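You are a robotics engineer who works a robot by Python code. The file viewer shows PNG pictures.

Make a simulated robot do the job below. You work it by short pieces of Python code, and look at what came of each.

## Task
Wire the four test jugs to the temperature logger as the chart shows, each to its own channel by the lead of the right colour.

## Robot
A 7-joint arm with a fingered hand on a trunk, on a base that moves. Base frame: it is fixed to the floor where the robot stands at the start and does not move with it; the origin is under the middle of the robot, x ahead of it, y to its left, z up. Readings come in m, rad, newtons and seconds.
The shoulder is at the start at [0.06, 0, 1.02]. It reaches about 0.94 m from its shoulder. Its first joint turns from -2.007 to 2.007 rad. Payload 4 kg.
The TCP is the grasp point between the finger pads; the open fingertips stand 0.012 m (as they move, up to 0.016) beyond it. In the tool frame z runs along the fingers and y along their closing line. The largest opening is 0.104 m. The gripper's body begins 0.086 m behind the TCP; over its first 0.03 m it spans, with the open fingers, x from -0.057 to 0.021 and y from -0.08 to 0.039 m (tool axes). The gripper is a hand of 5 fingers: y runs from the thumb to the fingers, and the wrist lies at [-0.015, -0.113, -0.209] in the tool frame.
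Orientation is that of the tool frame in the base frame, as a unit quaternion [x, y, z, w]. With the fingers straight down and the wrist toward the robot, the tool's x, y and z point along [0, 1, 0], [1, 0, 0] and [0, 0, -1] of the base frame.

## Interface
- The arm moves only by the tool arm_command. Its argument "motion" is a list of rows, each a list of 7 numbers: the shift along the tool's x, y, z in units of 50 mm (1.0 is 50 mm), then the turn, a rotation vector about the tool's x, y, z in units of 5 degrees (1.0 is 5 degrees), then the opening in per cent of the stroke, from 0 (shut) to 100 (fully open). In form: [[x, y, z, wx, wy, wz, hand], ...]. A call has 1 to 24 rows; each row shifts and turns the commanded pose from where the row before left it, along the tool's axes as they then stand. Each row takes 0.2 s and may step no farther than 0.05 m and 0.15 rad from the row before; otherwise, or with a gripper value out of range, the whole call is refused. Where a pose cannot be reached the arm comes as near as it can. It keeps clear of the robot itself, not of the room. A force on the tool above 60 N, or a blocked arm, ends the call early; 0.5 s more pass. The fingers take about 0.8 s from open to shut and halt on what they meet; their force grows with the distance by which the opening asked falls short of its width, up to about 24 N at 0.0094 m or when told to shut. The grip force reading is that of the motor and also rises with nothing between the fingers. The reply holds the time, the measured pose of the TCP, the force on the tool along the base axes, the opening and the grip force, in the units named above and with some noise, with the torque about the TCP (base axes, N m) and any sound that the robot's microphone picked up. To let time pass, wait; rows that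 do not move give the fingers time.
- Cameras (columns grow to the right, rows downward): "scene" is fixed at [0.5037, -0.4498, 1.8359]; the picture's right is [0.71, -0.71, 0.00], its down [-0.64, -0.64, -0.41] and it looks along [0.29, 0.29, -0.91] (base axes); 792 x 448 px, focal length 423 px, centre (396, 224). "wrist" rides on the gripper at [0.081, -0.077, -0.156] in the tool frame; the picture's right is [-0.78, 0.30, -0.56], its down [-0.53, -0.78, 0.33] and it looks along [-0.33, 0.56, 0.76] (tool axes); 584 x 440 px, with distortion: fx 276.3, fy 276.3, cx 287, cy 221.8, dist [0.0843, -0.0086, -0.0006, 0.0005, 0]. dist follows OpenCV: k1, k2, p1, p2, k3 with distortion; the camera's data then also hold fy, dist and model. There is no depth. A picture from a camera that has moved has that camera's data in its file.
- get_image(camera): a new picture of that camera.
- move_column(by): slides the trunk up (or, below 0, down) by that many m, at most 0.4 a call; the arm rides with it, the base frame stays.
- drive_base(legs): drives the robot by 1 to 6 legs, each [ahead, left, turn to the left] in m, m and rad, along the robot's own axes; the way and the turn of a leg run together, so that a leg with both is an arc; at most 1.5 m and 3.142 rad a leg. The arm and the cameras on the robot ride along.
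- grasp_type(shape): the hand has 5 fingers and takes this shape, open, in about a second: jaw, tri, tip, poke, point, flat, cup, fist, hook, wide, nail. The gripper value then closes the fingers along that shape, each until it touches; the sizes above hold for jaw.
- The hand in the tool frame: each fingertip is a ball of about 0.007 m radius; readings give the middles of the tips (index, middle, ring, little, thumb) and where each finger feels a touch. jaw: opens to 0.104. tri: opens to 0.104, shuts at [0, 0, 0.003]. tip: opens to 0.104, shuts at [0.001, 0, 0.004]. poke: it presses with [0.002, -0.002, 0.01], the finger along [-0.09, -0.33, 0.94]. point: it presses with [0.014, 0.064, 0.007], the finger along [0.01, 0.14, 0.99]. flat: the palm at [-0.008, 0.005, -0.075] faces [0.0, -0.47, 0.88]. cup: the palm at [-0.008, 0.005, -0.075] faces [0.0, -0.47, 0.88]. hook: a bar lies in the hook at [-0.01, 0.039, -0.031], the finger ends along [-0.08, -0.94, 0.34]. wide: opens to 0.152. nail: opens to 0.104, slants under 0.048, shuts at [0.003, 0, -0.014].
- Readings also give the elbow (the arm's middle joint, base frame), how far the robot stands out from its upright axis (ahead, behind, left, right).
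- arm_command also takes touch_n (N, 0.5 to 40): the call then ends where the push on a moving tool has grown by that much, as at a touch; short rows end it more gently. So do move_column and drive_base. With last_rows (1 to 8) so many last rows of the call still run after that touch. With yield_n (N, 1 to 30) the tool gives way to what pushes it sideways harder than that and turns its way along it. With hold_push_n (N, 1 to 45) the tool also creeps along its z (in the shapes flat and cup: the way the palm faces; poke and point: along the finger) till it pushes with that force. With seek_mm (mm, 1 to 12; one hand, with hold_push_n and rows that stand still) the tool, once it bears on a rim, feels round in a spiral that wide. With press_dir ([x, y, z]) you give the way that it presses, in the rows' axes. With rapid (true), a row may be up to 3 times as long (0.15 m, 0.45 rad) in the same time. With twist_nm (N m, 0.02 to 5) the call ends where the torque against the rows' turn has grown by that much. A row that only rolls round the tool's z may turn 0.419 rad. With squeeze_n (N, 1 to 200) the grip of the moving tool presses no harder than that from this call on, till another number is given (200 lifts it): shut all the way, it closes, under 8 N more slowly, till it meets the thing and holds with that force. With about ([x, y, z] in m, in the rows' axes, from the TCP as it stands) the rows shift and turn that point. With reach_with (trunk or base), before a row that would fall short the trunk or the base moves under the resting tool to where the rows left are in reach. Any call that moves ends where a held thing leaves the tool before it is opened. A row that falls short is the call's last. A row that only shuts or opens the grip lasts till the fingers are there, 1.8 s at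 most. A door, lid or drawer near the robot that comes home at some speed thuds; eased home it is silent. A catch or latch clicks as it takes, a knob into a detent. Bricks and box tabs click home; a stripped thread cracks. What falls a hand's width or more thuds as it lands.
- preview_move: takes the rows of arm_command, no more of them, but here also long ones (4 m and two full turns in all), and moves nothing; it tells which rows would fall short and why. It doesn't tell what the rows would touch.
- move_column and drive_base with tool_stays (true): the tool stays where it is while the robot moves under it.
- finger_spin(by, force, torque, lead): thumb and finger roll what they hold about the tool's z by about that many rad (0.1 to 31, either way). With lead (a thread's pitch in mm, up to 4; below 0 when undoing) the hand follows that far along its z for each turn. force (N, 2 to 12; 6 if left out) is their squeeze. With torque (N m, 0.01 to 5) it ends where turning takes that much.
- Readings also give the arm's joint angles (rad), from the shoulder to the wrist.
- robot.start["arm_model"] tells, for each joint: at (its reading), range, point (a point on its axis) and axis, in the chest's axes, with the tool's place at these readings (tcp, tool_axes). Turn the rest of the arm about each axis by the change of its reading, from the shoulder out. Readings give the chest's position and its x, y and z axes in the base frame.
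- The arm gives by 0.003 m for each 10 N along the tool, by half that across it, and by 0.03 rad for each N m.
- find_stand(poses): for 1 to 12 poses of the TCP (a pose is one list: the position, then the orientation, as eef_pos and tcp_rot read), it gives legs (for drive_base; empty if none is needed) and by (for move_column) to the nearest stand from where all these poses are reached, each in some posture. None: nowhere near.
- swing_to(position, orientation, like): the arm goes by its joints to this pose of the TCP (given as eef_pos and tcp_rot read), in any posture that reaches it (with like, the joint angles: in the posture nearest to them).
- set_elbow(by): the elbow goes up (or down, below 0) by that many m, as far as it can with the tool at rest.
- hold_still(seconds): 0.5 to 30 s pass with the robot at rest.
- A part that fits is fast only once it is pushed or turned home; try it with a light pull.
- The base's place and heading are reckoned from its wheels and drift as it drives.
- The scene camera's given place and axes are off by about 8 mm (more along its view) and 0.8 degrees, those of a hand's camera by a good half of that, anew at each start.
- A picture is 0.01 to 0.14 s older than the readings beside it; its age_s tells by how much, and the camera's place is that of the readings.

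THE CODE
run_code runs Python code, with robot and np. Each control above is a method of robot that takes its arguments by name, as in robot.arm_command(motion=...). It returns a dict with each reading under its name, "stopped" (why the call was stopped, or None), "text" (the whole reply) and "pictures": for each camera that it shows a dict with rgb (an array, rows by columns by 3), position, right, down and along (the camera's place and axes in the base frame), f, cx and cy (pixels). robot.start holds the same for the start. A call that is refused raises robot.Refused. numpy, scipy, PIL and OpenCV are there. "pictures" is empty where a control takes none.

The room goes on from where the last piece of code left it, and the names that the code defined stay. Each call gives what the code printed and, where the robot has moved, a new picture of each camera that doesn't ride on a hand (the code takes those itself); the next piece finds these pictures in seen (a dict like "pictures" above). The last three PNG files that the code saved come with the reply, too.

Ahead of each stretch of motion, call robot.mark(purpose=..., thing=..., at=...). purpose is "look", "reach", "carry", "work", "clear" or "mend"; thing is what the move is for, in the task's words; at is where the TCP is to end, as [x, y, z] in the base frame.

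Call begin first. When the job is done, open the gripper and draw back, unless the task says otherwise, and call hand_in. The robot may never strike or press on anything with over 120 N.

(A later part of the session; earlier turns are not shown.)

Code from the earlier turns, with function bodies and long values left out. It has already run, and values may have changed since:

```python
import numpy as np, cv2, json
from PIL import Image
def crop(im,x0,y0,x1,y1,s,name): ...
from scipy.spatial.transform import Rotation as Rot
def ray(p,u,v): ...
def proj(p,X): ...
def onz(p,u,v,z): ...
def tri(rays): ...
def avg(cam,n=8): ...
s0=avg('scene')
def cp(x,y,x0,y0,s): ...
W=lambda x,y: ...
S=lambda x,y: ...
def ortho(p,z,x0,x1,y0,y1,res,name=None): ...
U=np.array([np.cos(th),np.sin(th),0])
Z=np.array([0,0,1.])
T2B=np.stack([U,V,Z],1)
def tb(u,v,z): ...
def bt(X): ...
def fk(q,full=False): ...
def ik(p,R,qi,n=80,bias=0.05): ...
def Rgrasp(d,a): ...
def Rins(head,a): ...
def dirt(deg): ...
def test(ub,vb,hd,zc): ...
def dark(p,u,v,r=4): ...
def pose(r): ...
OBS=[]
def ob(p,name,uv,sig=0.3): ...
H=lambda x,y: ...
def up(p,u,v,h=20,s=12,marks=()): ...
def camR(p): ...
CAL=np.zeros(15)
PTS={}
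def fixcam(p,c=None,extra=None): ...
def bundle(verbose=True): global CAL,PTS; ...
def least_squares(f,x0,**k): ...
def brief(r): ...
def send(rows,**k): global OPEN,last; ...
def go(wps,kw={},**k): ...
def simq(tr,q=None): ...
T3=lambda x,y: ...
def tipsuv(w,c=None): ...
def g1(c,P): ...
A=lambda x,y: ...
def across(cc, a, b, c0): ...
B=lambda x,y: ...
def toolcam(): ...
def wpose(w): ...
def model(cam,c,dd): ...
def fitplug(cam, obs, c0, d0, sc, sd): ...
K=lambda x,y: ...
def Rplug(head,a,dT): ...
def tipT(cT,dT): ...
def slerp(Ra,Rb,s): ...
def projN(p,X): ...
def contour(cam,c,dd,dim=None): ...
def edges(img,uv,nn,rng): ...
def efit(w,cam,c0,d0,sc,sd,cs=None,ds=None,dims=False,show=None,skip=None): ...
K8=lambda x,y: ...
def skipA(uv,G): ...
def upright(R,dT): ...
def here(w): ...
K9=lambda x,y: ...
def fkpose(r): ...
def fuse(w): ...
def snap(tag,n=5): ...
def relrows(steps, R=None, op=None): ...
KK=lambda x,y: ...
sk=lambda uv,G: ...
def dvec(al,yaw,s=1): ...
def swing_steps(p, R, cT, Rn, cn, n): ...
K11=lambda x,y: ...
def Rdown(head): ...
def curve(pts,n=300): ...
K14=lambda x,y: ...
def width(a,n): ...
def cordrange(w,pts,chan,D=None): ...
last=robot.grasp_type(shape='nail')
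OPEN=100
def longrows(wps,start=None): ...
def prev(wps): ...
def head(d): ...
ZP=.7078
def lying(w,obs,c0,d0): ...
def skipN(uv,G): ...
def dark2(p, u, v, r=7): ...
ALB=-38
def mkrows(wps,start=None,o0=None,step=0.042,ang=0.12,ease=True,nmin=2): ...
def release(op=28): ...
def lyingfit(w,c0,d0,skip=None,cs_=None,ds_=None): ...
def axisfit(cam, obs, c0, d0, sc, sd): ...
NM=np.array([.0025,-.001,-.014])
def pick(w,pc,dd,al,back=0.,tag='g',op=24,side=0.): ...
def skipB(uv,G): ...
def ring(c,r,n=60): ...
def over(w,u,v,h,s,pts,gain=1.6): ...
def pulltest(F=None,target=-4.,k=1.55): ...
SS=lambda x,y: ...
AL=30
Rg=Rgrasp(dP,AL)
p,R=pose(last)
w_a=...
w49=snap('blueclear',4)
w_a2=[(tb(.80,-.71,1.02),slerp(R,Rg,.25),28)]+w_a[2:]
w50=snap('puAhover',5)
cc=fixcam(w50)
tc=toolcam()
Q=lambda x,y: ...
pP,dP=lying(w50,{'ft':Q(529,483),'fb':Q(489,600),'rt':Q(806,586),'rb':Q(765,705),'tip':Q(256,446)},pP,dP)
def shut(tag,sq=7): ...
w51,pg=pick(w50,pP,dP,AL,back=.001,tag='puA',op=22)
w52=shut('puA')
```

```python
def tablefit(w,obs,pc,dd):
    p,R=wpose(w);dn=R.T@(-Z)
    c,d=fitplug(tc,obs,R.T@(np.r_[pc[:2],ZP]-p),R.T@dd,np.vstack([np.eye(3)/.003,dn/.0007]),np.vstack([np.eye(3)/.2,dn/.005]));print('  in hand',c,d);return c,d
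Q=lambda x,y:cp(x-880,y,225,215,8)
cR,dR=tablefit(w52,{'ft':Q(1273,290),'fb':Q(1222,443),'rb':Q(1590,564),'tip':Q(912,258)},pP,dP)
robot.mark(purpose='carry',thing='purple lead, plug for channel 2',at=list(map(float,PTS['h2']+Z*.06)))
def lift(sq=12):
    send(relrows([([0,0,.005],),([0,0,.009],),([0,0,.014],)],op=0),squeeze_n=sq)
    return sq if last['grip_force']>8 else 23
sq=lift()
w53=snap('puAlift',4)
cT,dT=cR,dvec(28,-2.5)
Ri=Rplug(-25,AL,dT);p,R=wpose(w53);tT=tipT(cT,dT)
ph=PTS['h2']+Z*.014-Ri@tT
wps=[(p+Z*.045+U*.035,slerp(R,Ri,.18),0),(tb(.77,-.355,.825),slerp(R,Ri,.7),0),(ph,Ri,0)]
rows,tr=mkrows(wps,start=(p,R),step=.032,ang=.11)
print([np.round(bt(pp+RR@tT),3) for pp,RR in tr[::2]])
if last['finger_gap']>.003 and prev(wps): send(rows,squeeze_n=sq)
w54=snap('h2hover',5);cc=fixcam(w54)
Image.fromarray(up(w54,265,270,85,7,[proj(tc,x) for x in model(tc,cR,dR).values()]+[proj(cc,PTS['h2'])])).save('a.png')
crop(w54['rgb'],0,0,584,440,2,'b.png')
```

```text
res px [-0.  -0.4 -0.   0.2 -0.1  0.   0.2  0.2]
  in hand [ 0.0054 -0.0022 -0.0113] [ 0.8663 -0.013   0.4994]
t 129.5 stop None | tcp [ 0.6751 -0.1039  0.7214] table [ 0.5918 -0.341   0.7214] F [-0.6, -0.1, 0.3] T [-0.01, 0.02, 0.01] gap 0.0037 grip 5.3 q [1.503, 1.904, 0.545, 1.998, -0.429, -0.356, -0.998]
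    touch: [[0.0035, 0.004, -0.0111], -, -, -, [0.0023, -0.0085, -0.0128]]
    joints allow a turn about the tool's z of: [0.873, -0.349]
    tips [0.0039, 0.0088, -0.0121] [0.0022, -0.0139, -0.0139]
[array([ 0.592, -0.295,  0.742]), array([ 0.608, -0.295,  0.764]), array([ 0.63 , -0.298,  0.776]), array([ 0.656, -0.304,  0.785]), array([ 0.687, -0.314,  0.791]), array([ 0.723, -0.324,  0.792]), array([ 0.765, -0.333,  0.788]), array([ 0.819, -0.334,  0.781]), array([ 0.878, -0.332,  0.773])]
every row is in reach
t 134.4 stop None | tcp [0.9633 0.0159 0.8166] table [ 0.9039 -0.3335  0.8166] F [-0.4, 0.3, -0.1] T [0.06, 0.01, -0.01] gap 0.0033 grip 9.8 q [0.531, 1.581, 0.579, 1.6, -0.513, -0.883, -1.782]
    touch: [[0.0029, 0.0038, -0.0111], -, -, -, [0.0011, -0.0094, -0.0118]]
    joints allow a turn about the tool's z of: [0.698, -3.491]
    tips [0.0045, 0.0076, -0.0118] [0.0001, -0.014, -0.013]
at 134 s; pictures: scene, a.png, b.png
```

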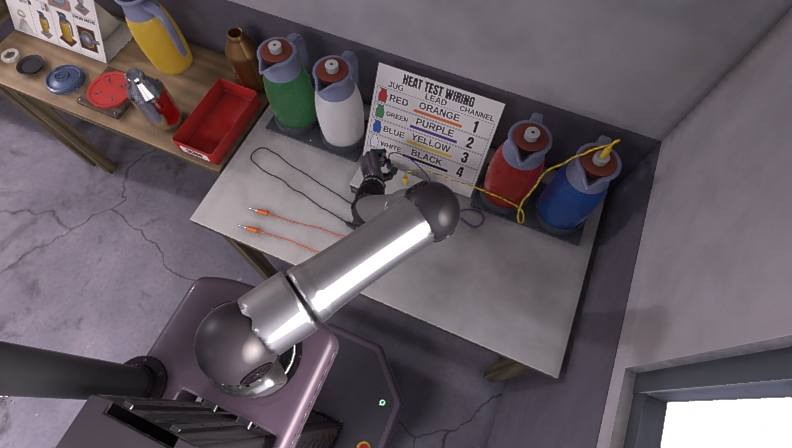

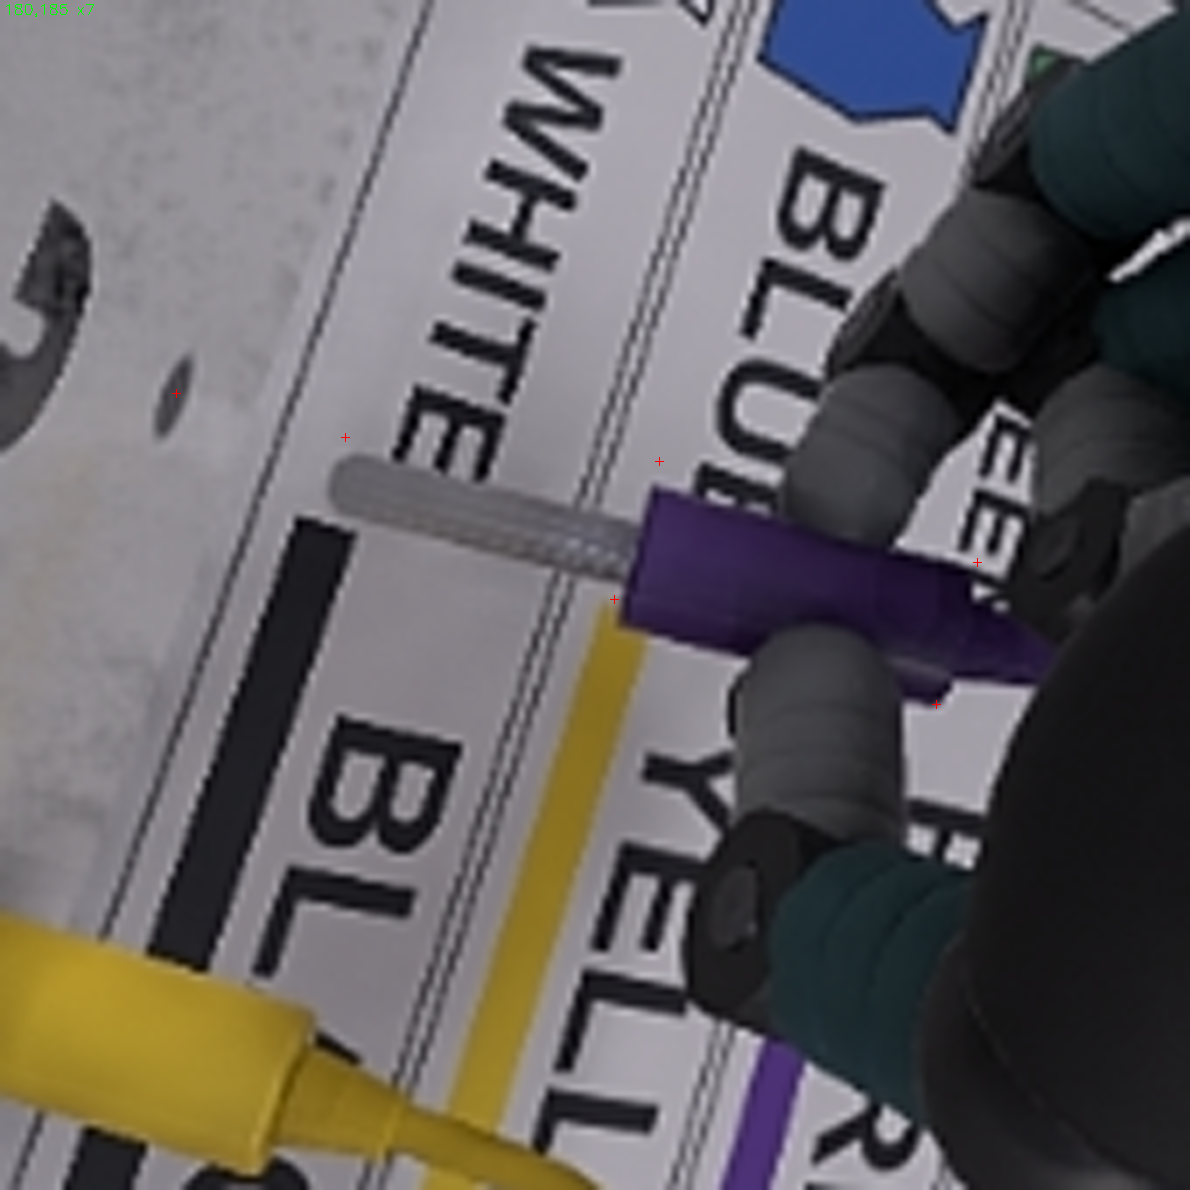

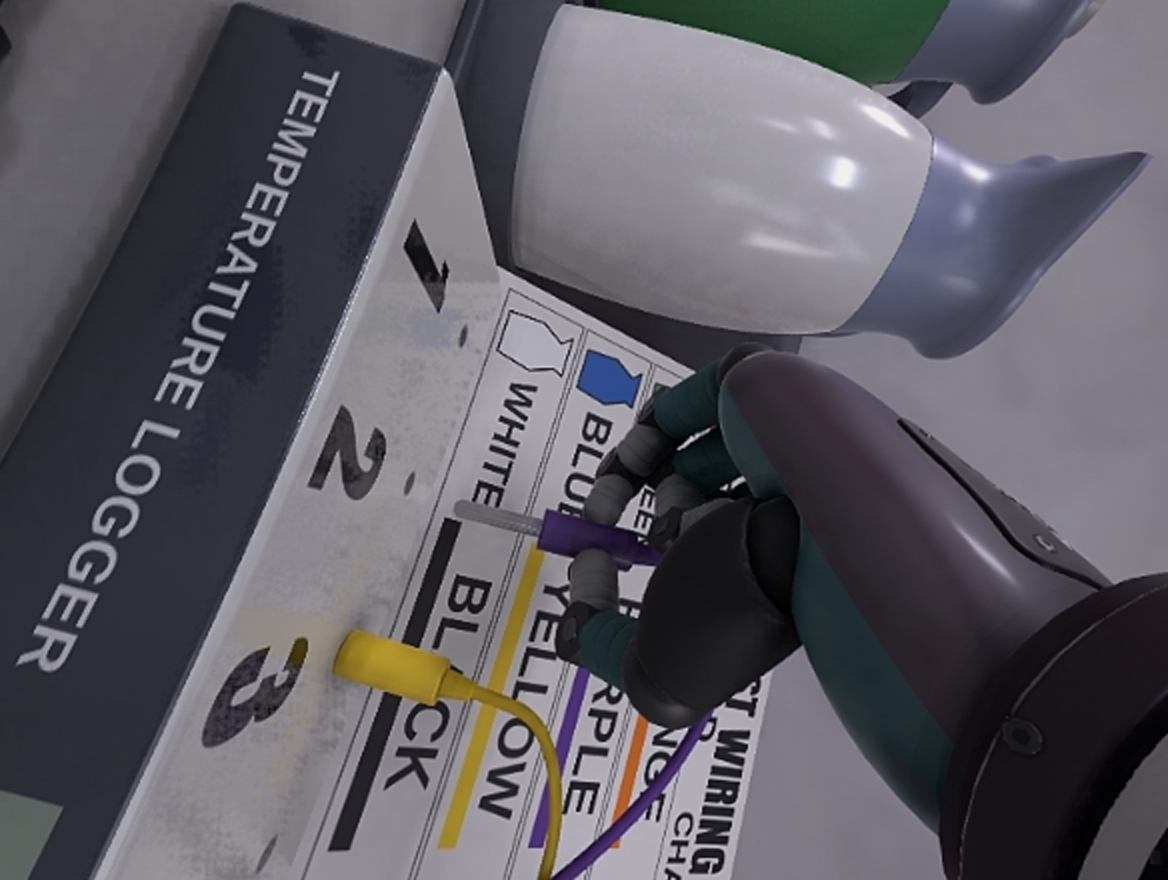

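```python
for n,a_ in zip(('h1','h2'),((463,335),(410,484))): ob(w54,n,dark2(w54,*H(*a_),r=8))
Q=lambda x,y:cp(x,y,180,185,7)
cP_=cR+np.array([-.0005,0,.0012])
c1,d1=fitplug(tc,{'ft':Q(655,486),'fb':Q(619,623),'rb':Q(942,706),'tip':Q(327,482)},cP_,dT,np.eye(3)/.0008,np.eye(3)/.15);print(c1,d1)
a=efit(w54,tc,cP_,dT,np.eye(3)/.0008,np.eye(3)/.15,cs=c1,ds=d1,skip=skipN)
p,R=wpose(w54)
for c_,d_ in((c1,d1),a[:2]): print('tip',bt(p+R@tipT(c_,d_)),'dir',bt(R@d_))
print('hole by ray',bt(onz(cc,*OBS[-1][2],PTS['h2'][2])),bt(PTS['h2']))
Image.fromarray(a[3]).save('a.png')
```

```text
res px [-0.3 -0.3 -0.1  0.4  0.1 -0.2  0.2 -0.2]
[ 0.0041 -0.0027 -0.0102] [ 0.8963 -0.128   0.4247]
  c [ 0.0039 -0.0027 -0.0094] d [ 0.8955 -0.1124  0.4306] alpha 25.7 yaw -6.5 sd [0.0002 0.0002 0.0004 0.0099 0.0047 0.0093] dim  {np.str_('bodyb'): 0.1, np.str_('bodyt'): 0.04, np.str_('front'): -0.01, np.str_('pinb'): 0.03, np.str_('pint'): 0.03, np.str_('rear'): 0.1, np.str_('tip'): -0.03}
tip [ 0.8901 -0.335   0.7733] dir [-0.0767 -0.0593 -0.9953]
tip [ 0.8913 -0.3347  0.773 ] dir [-0.065  -0.0476 -0.9967]
hole by ray [ 0.8923 -0.3316  0.7561] [ 0.8927 -0.3312  0.7561]
at 134 s; pictures: a.png
```

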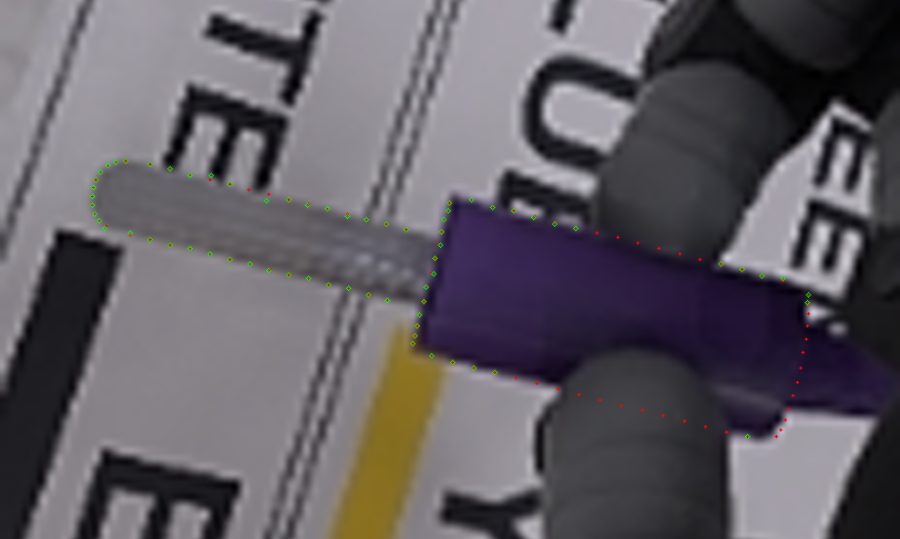

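```python
w55=snap('w55')
print(last.keys())
print(last['text'])
p,R=wpose(w55)
print('tcp table',bt(p))
print('a',a[0],a[1])
print(tipT(a[0],a[1]))
print('tip',bt(p+R@tipT(a[0],a[1])), 'dir', T2B.T@(R@a[1]) if T2B.shape==(3,3) else None)
print({k:(np.round(bt(v),4)) for k,v in PTS.items()})
import dis
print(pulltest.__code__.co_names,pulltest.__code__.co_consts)
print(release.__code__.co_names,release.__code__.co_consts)
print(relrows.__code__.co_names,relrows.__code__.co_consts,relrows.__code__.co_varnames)
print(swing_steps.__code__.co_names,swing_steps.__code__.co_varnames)
```

```text
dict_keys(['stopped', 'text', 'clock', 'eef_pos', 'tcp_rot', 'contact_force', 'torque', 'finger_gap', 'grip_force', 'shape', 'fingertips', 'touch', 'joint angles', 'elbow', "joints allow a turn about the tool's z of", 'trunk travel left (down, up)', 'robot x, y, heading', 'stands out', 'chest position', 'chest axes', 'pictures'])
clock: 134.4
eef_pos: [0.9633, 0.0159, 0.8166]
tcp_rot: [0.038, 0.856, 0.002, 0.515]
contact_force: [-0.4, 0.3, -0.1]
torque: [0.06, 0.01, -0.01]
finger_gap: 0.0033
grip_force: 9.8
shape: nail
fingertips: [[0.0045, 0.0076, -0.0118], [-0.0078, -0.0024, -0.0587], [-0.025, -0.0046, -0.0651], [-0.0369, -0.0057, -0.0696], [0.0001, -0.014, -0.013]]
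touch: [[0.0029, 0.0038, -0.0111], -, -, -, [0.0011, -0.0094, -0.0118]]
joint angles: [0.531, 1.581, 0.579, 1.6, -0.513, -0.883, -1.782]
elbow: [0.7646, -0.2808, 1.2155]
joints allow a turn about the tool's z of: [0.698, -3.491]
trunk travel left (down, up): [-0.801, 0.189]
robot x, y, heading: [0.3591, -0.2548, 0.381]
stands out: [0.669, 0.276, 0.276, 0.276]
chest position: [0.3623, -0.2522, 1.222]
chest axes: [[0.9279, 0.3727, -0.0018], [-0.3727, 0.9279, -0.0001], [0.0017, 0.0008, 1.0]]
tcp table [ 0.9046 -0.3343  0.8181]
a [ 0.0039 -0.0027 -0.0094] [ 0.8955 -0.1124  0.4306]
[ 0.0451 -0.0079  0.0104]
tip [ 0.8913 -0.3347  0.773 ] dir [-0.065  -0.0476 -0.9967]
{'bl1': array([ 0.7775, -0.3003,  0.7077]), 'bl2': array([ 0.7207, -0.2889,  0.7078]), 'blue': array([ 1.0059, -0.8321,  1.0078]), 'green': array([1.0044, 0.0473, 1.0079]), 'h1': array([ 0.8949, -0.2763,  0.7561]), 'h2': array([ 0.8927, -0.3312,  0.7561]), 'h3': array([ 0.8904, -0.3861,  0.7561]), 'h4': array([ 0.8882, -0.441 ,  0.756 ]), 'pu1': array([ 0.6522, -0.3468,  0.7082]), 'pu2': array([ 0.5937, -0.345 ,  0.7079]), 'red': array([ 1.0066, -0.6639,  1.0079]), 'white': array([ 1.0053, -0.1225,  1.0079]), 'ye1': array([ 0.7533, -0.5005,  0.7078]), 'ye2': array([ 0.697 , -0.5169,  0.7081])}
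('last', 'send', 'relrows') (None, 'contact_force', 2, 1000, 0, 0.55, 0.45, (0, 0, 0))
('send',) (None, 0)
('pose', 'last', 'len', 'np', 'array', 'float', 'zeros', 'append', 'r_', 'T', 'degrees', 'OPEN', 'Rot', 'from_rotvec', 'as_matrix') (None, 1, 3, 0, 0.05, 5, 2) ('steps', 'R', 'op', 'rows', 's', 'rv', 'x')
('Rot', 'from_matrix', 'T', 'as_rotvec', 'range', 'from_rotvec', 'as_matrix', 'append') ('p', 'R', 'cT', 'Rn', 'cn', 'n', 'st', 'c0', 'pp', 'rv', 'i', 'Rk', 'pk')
at 134 s; pictures: none, as the robot has not moved
```

```python
wc=fixcam(w55)
X=p+R@tipT(a[0],a[1])
print(proj(wc,X),proj(wc,PTS['h2']),proj(wc,PTS['h1']),proj(wc,PTS['h3']))
Image.fromarray(w55['rgb']).resize((1168,880),Image.LANCZOS).save('a.png')
uv=proj(wc,X)
up(w55,uv[0],uv[1],40,10,marks=[proj(wc,X),proj(wc,PTS['h2'])])
```

```text
[226.475  252.8639] [204.6958 240.6893] [231.4657 167.7509] [172.9773 324.1562]
at 134 s; pictures: a.png
```

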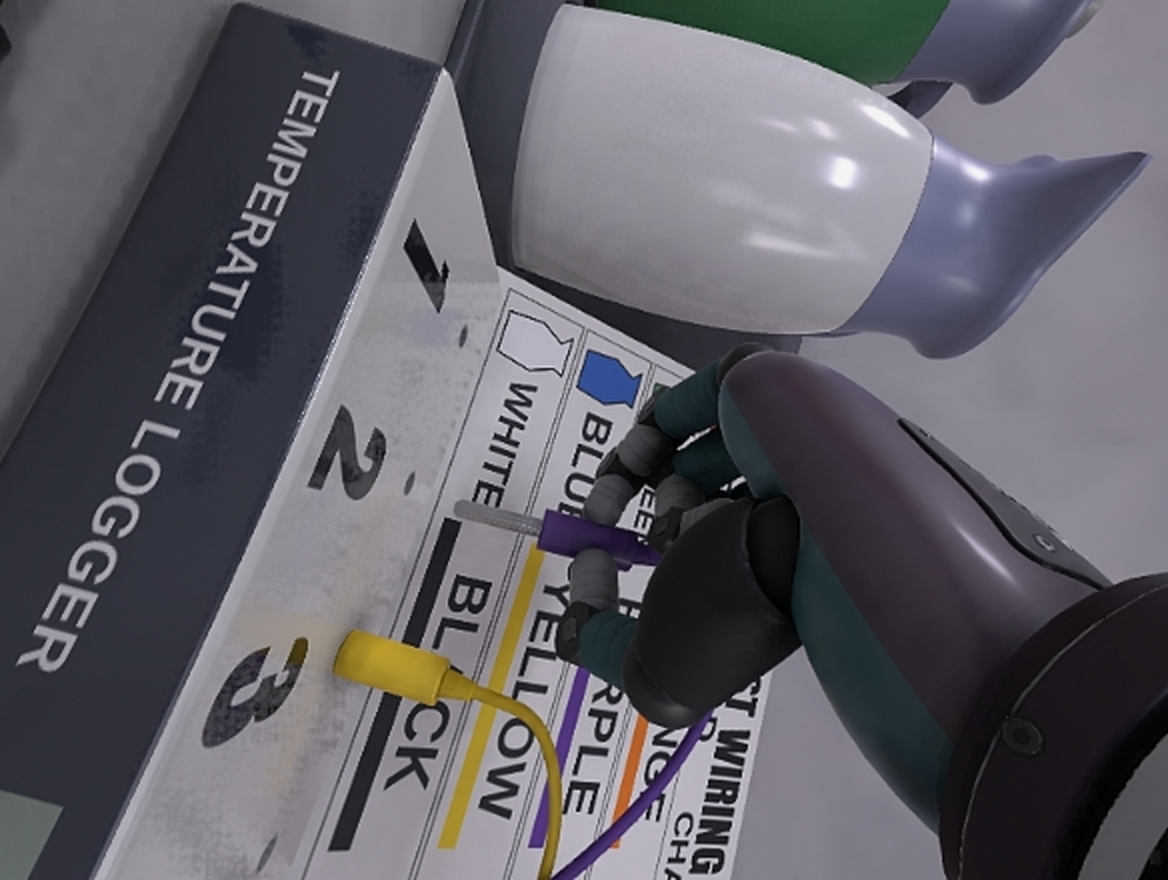

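```python
tT=tipT(a[0],a[1])
dnow=R@a[1]
dwant=T2B@np.array([-0.028,0.0,-1]); dwant/=np.linalg.norm(dwant)
ax=np.cross(dnow,dwant); ang=np.arcsin(np.linalg.norm(ax)); Rn=Rot.from_rotvec(ax/np.linalg.norm(ax)*ang).as_matrix()@R
print(np.degrees(ang))
cn=tb(0.8920,-0.3315,0.7561+0.008)
st=swing_steps(p,R,tT,Rn,cn,3)
st=st+[([0,0,-.003],)]*7
rows=relrows(st,R)
print(np.round(rows,3))
robot.mark(purpose='work',thing='purple plug into channel 2',at=list(map(float,tb(0.8920,-0.3315,0.7561-0.028)-Rn@tT)))
r=send(rows,touch_n=3)
w56=snap('w56')
p2,R2=wpose(w56)
print('tip',bt(p2+R2@tT))
Image.fromarray(w56['rgb']).resize((1168,880),Image.LANCZOS).save('a.png')
```

```text
3.4584826257997987
[[ 0.054  0.001  0.019 -0.103 -0.053  0.2    0.   ]
 [ 0.054  0.     0.019 -0.103 -0.053  0.2    0.   ]
 [ 0.055 -0.001  0.019 -0.103 -0.053  0.2    0.   ]
 [ 0.053 -0.006  0.027  0.     0.     0.     0.   ]
 [ 0.053 -0.006  0.027  0.     0.     0.     0.   ]
 [ 0.053 -0.006  0.027  0.     0.     0.     0.   ]
 [ 0.053 -0.006  0.027  0.     0.     0.     0.   ]
 [ 0.053 -0.006  0.027  0.     0.     0.     0.   ]
 [ 0.053 -0.006  0.027  0.     0.     0.     0.   ]
 [ 0.053 -0.006  0.027  0.     0.     0.     0.   ]]
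t 137.1 stop stopped in row 10: the force on the tool changed by as much as was asked; the commanded pose now lies on the row's line, as far along as the tool got | tcp [0.9632 0.016  0.7887] table [ 0.9038 -0.3334  0.7887] F [0.4, -0.3, -0.4] T [-0.02, 0.01, 0.0] gap 0.0034 grip 13.8 q [0.541, 1.688, 0.571, 1.517, -0.627, -0.923, -1.714]
    touch: [[0.0033, 0.0044, -0.0109], -, -, -, [0.0016, -0.0093, -0.0122]]
    joints allow a turn about the tool's z of: [0.524, -3.316]
    stopped in row 10: the force on the tool changed by as much as was asked; the commanded pose now lies on the row's line, as far along as the tool got
    tips [0.003, 0.008, -0.0121] [0.0001, -0.014, -0.013]
tip [ 0.892  -0.332   0.7439]
at 137 s; pictures: scene, a.png
```

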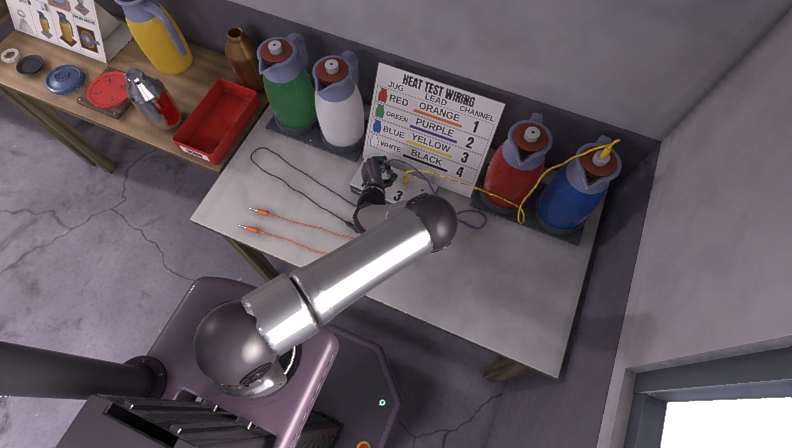

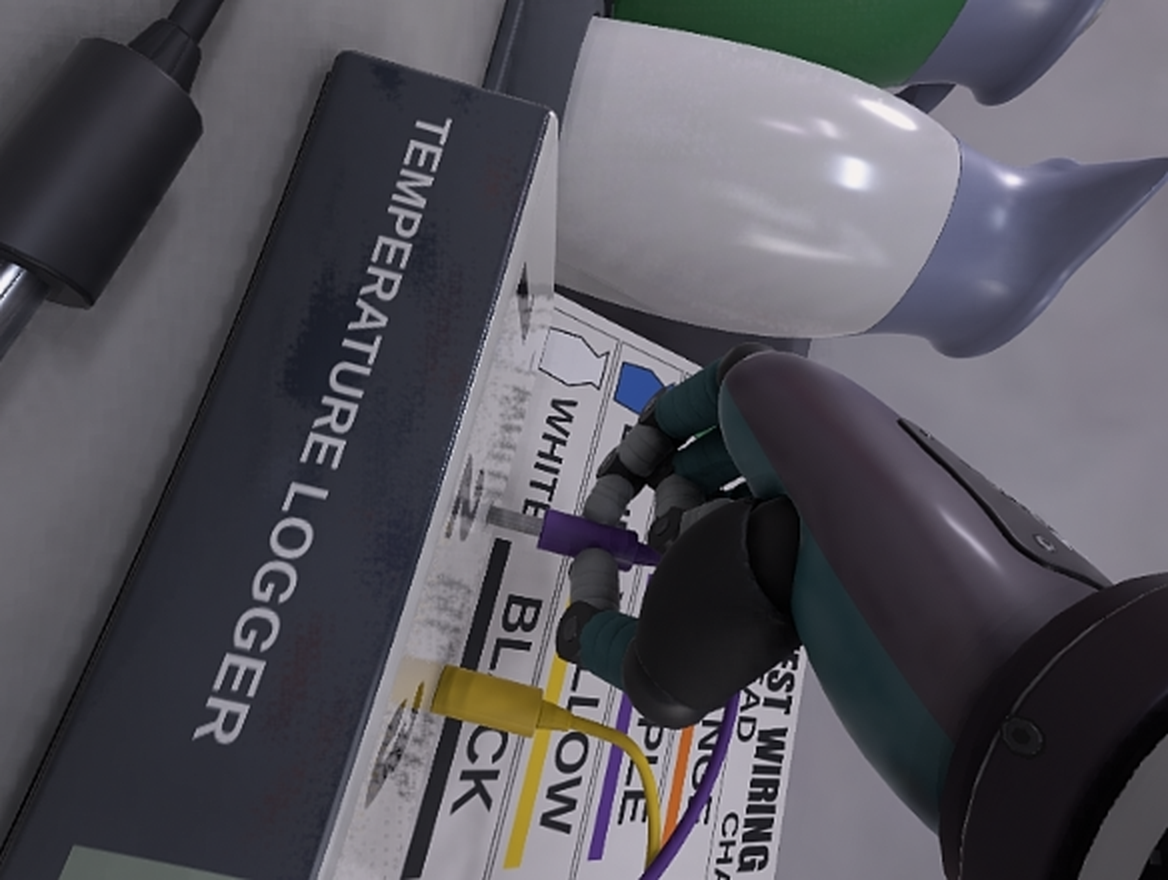

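```python
print('cam',bt(w56['position']))
print(last['contact_force'])
```

```text
cam [ 0.7121 -0.3289  0.7805]
[0.4, -0.3, -0.4]
at 137 s; pictures: none, as the robot has not moved
```

```python
st=[([0,0,-.004],)]*5+[([0,0,-.002],)]*4+[([0,0,0],)]*2
r=send(relrows(st),touch_n=19)
w57=snap('w57')
Image.fromarray(w57['rgb']).resize((1168,880),Image.LANCZOS).save('a.png')
```

```text
t 139.0 stop stopped in row 7: the force on the tool changed by as much as was asked; the commanded pose now lies on the row's line, as far along as the tool got | tcp [0.9629 0.0171 0.7781] table [ 0.9039 -0.3323  0.7781] F [-3.0, -3.4, 3.5] T [0.02, -0.02, 0.04] gap 0.0039 grip 22.6 q [0.527, 1.717, 0.559, 1.478, -0.646, -0.932, -1.691]
    touch: [[0.0031, 0.004, -0.0108], -, -, -, [0.0005, -0.0084, -0.0121]]
    joints allow a turn about the tool's z of: [0.349, -3.142]
    stopped in row 7: the force on the tool changed by as much as was asked; the commanded pose now lies on the row's line, as far along as the tool got
    tips [0.0032, 0.008, -0.0121] [-0.0019, -0.0127, -0.0147]
at 139 s; pictures: scene, a.png
```

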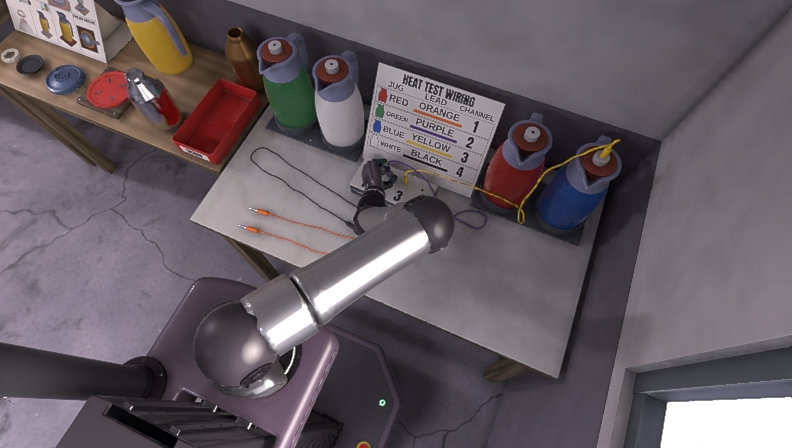

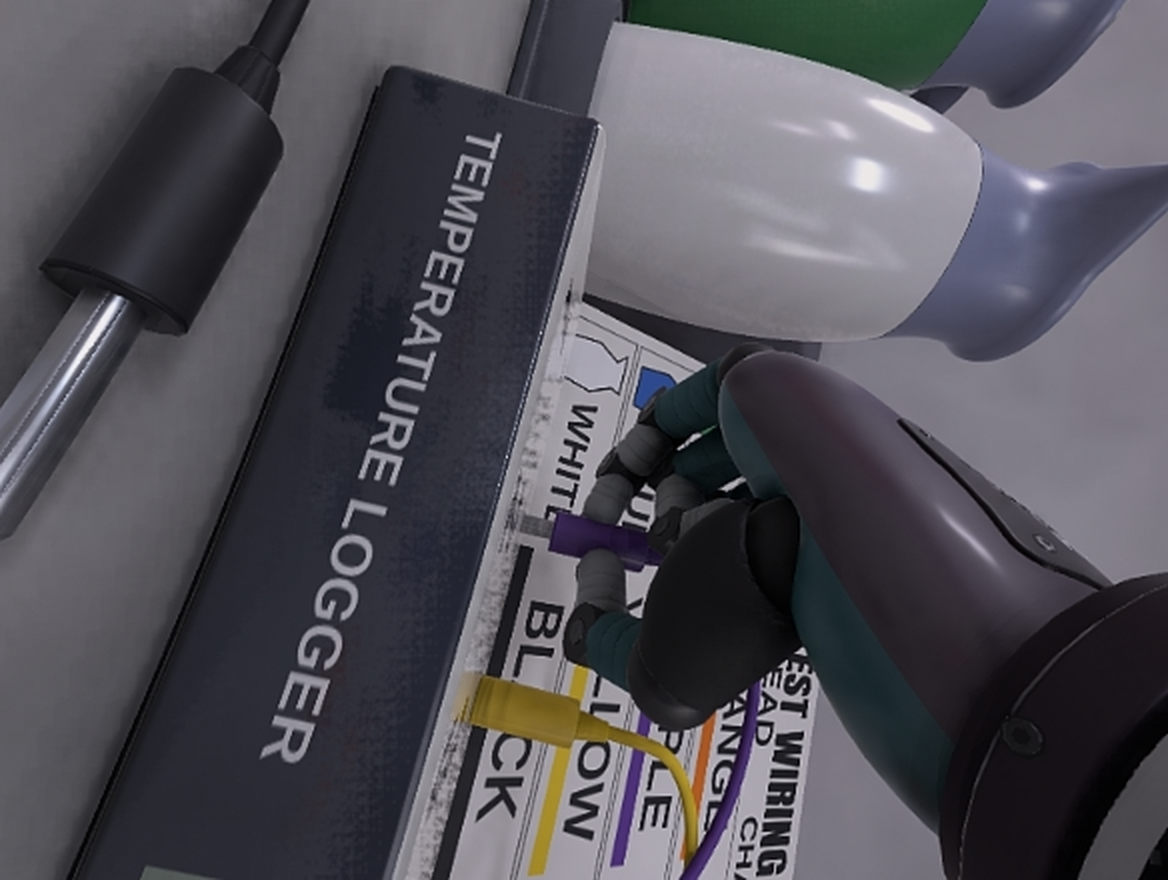

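```python
F=np.array(last['contact_force']); print(T2B.T@F)
e=np.array([F[0],F[1],0]); e=e/np.linalg.norm(e)*0.0018
st=[(e*.6,),(e*.4-Z*.002,)]+[([0,0,-.003],)]*4+[([0,0,-.002],)]*3+[([0,0,0],)]*2
r=send(relrows(st),touch_n=22,squeeze_n=17)
w58=snap('w58')
Image.fromarray(w58['rgb']).resize((1168,880),Image.LANCZOS).save('a.png')
```

```text
[-4.0265 -2.085   3.5   ]
t 141.3 stop None | tcp [0.9635 0.0165 0.7653] table [ 0.9043 -0.333   0.7653] F [-2.3, -2.2, 20.1] T [0.05, 0.16, -0.01] gap 0.0041 grip 17.1 q [0.513, 1.747, 0.548, 1.436, -0.66, -0.932, -1.67]
    mean force: [-3.51, -2.61, 20.51]
    touch: [[0.0036, 0.0029, -0.0104], -, -, -, [-0.0006, -0.0082, -0.0138]]
    joints allow a turn about the tool's z of: [0.349, -3.142]
    heard: snap
    tips [0.0032, 0.008, -0.0121] [-0.0028, -0.0134, -0.0146]
at 141 s; pictures: scene, a.png
```

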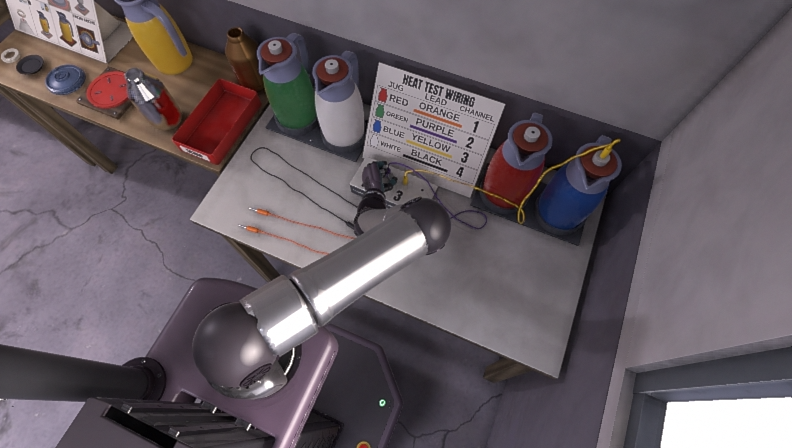

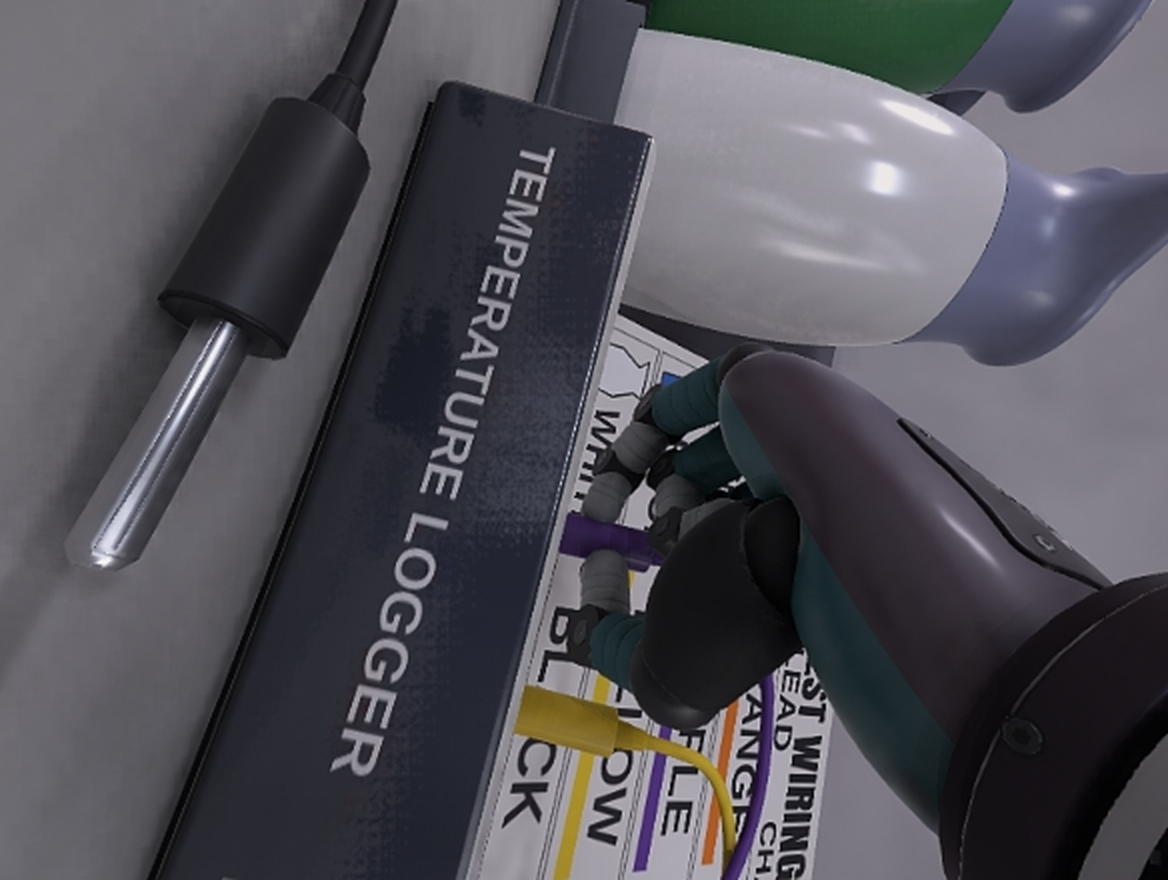

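```python
r=pulltest(F=20.5,target=-4.0,k=1.7)
print(last['text'][:300])
```

```text
t 142.8 stop None | tcp [0.9629 0.0163 0.7687] table [ 0.9036 -0.333   0.7687] F [-0.4, -0.6, -5.0] T [0.0, -0.04, 0.01] gap 0.0033 grip 17.2 q [0.515, 1.726, 0.545, 1.464, -0.644, -0.934, -1.681]
    mean force: [-0.59, -0.59, -3.62]
    touch: [[0.0048, 0.0046, -0.0103], -, -, -, [0.0014, -0.0091, -0.0116]]
    joints allow a turn about the tool's z of: [0.349, -3.142]
    tips [0.0049, 0.0079, -0.012] [0.0004, -0.0141, -0.0148]
clock: 142.8
eef_pos: [0.9629, 0.0163, 0.7687]
tcp_rot: [0.052, 0.852, 0.025, 0.521]
contact_force: [-0.4, -0.6, -5.0]
mean force: [-0.59, -0.59, -3.62]
torque: [0.0, -0.04, 0.01]
finger_gap: 0.0033
grip_force: 17.2
shape: nail
fingertips: [[0.0049, 0.0079, -0.012], [-0.0078, -0.0024, -0.0587], [-0.
at 143 s; pictures: scene
```

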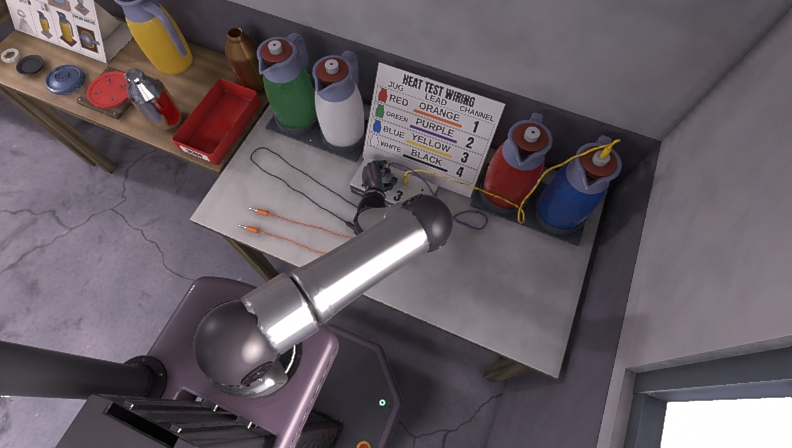

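```python
w59=snap('w59')
crop(w59['rgb'],240,220,360,400,6,'a.png')
wc=fixcam(w58)
for nm,uv in dict(tip=(100/2,562/2),ft=(222/2,325/2),rear=(322/2,128/2)).items():
    print(nm,bt(onz(wc,uv[0],uv[1],ZP)))
print('logger front base', [bt(onz(wc,x/2,y/2,0.7009)).round(4) for x,y in [(428,105),(290,500),(150,870)]])
dk=dirt(-102)
Rg=Rgrasp(dk,ALB)
print(ALB,AL); print('tool axes in table frame (cols)\n',(T2B.T@Rg).round(2))
print('d in tool',Rg.T@dk)
Ri=Rins(50,ALB); print((T2B.T@Ri).round(2))
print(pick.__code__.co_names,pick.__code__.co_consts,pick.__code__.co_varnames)
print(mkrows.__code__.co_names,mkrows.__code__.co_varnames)
print(wps)
```

```text
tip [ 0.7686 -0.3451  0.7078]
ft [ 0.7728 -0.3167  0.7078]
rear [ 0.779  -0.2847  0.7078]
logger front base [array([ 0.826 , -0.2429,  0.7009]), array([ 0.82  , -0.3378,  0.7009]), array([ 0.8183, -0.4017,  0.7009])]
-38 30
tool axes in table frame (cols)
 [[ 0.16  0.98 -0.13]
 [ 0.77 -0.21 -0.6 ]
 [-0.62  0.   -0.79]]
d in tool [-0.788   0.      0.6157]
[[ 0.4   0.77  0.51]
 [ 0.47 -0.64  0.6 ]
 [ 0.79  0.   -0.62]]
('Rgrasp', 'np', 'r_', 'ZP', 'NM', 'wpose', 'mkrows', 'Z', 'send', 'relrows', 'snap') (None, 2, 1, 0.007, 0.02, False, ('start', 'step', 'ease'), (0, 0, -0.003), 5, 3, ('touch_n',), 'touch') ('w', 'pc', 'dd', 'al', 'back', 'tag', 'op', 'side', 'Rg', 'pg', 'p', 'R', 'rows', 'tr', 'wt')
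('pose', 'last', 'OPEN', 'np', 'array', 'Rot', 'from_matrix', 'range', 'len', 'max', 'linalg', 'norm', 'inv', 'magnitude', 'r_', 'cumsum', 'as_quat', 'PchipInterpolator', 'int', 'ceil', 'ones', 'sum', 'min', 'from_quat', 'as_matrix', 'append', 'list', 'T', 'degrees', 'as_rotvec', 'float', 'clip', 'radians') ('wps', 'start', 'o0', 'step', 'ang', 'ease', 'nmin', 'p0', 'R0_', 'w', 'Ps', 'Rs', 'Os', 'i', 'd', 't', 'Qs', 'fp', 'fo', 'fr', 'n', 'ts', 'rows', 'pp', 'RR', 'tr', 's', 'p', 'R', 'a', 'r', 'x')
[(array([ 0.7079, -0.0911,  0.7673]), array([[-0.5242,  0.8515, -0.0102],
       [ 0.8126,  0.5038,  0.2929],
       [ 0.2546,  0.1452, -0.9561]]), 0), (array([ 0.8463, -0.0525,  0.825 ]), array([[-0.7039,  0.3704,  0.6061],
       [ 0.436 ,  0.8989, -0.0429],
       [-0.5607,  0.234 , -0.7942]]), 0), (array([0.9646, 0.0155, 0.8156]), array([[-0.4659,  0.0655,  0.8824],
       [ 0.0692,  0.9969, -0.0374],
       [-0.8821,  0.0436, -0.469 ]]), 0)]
at 143 s; pictures: a.png
```

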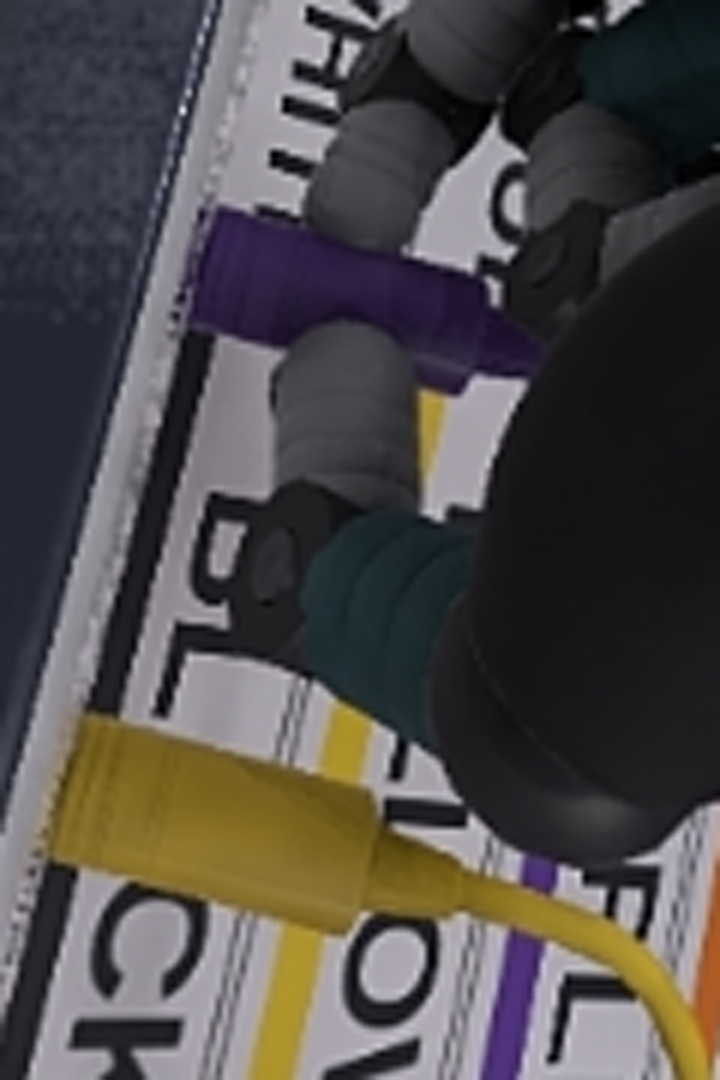

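```python
p,R=pose(last)
pe=p-dirt(-25)*0.06+Z*0.03
robot.mark(purpose='clear',thing='purple plug in channel 2',at=list(map(float,pe)))
release()
p,R=pose(last)
wps=[(p-dirt(-25)*0.03+Z*0.012,R,28),(pe,R,26)]
print(prev(wps))
r=go(wps)
w60=snap('w60')
Image.fromarray(w60['rgb']).resize((1168,880),Image.LANCZOS).save('a.png')
```

```text
t 144.6 stop None | tcp [0.963  0.0161 0.769 ] table [ 0.9036 -0.3332  0.769 ] F [0.3, 0.5, 0.2] T [0.01, -0.01, -0.01] gap 0.0294 grip 0.1 q [0.517, 1.726, 0.545, 1.463, -0.644, -0.932, -1.679]
    mean force: [-0.24, -0.12, -1.01]
    joints allow a turn about the tool's z of: [0.349, -3.142]
    tips [0.0024, 0.0215, -0.0127] [0.0023, -0.023, -0.0139]
every row is in reach
True
t 145.5 stop None | tcp [0.901  0.019  0.8002] table [ 0.8469 -0.3081  0.8002] F [-1.4, 0.8, -0.3] T [-0.01, 0.0, 0.0] gap 0.0273 grip 0.1 q [0.534, 1.669, 0.55, 1.707, -0.559, -1.08, -1.81]
    joints allow a turn about the tool's z of: [0.524, -2.967]
    tips [0.0022, 0.0212, -0.0129] [0.0019, -0.0213, -0.0143]
    rows 2 miss mm [-2.0319 -1.2764  1.5   ] deg 0.16
at 146 s; pictures: scene, a.png
```

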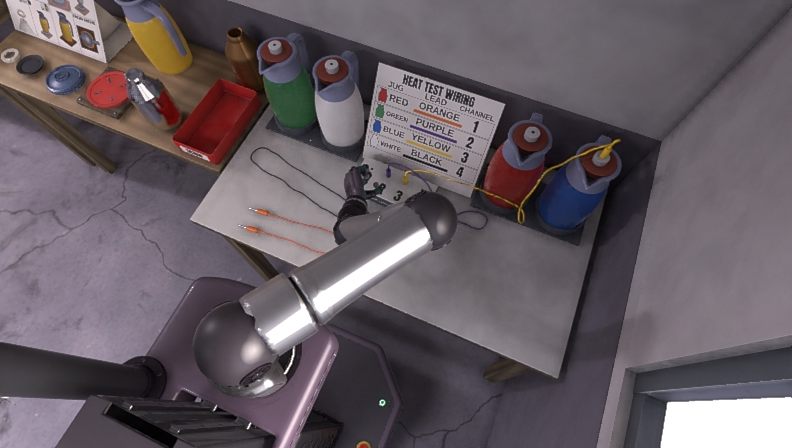

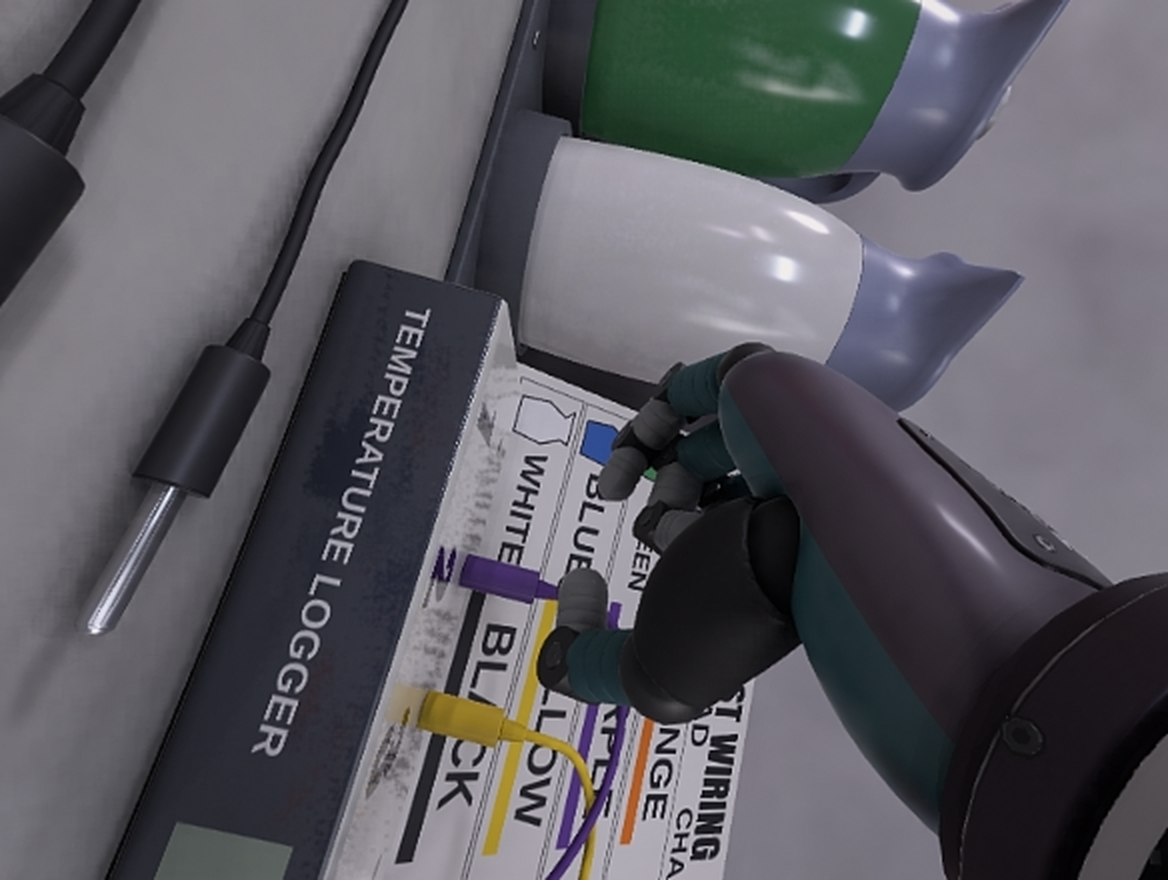

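```python
wc=fixcam(w60)
for nm,uv in dict(nrear=(30,145),ncone=(63,85),ncord=(125,0),ftip=(95,625),fft=(172,483),frear=(240,362)).items():
    print(nm,bt(onz(wc,uv[0]/2,uv[1]/2,ZP)).round(4))
pK=tb(0.7207,-0.2889,ZP); dK=dirt(-102)
Rg=Rgrasp(dK,ALB)
pg=pK-Rg@NM
p,R=pose(last)
ph=pg+Z*0.03
wps=[(tb(0.77,-0.295,0.785),slerp(R,Rg,0.6),24),(ph,Rg,24)]
print(prev(wps))
rows,tr=mkrows(wps)
print(len(rows)); 
print(simq(tr))
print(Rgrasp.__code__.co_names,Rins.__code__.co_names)
for hd in (20,35,50,65,80):
    Ri=Rins(hd,ALB); pw=tb(1.0053,-0.1225,1.008+0.06)-Ri@NM
    print(hd,prev(wps+[(pg+Z*.1,Rg,0),(tb(.8,-.22,1.0),slerp(Rg,Ri,.6),0),(pw,Ri,0),(pw-Z*.05,Ri,0)]))
```

```text
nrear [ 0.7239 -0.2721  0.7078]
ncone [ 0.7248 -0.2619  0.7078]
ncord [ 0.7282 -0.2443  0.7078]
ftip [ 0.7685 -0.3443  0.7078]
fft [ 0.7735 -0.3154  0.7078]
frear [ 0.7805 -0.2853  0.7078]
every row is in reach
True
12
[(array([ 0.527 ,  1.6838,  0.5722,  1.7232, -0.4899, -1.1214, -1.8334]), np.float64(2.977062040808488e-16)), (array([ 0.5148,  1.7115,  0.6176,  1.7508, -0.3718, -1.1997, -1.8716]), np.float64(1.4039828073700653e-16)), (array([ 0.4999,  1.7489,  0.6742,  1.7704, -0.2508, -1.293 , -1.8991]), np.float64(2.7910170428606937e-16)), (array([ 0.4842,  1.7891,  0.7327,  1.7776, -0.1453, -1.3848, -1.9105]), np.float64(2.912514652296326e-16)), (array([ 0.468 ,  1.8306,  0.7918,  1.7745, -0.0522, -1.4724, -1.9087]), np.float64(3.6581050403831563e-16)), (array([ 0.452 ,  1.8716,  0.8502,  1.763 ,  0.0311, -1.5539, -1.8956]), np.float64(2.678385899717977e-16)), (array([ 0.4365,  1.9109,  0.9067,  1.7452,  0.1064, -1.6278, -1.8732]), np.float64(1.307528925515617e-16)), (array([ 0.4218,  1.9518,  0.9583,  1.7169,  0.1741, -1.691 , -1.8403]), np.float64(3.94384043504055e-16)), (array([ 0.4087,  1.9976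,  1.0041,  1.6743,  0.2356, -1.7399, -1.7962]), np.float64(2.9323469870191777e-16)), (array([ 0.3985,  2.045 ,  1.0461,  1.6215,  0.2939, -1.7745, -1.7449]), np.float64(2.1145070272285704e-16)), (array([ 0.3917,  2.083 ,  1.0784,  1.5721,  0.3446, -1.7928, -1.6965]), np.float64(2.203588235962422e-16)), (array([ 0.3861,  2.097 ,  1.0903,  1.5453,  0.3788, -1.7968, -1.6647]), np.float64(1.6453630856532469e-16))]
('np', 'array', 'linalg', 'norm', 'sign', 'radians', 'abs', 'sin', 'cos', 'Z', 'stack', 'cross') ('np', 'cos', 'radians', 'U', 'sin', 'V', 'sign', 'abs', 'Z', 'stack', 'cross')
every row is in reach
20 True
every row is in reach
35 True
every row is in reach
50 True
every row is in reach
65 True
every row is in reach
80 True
at 146 s; pictures: scene
```

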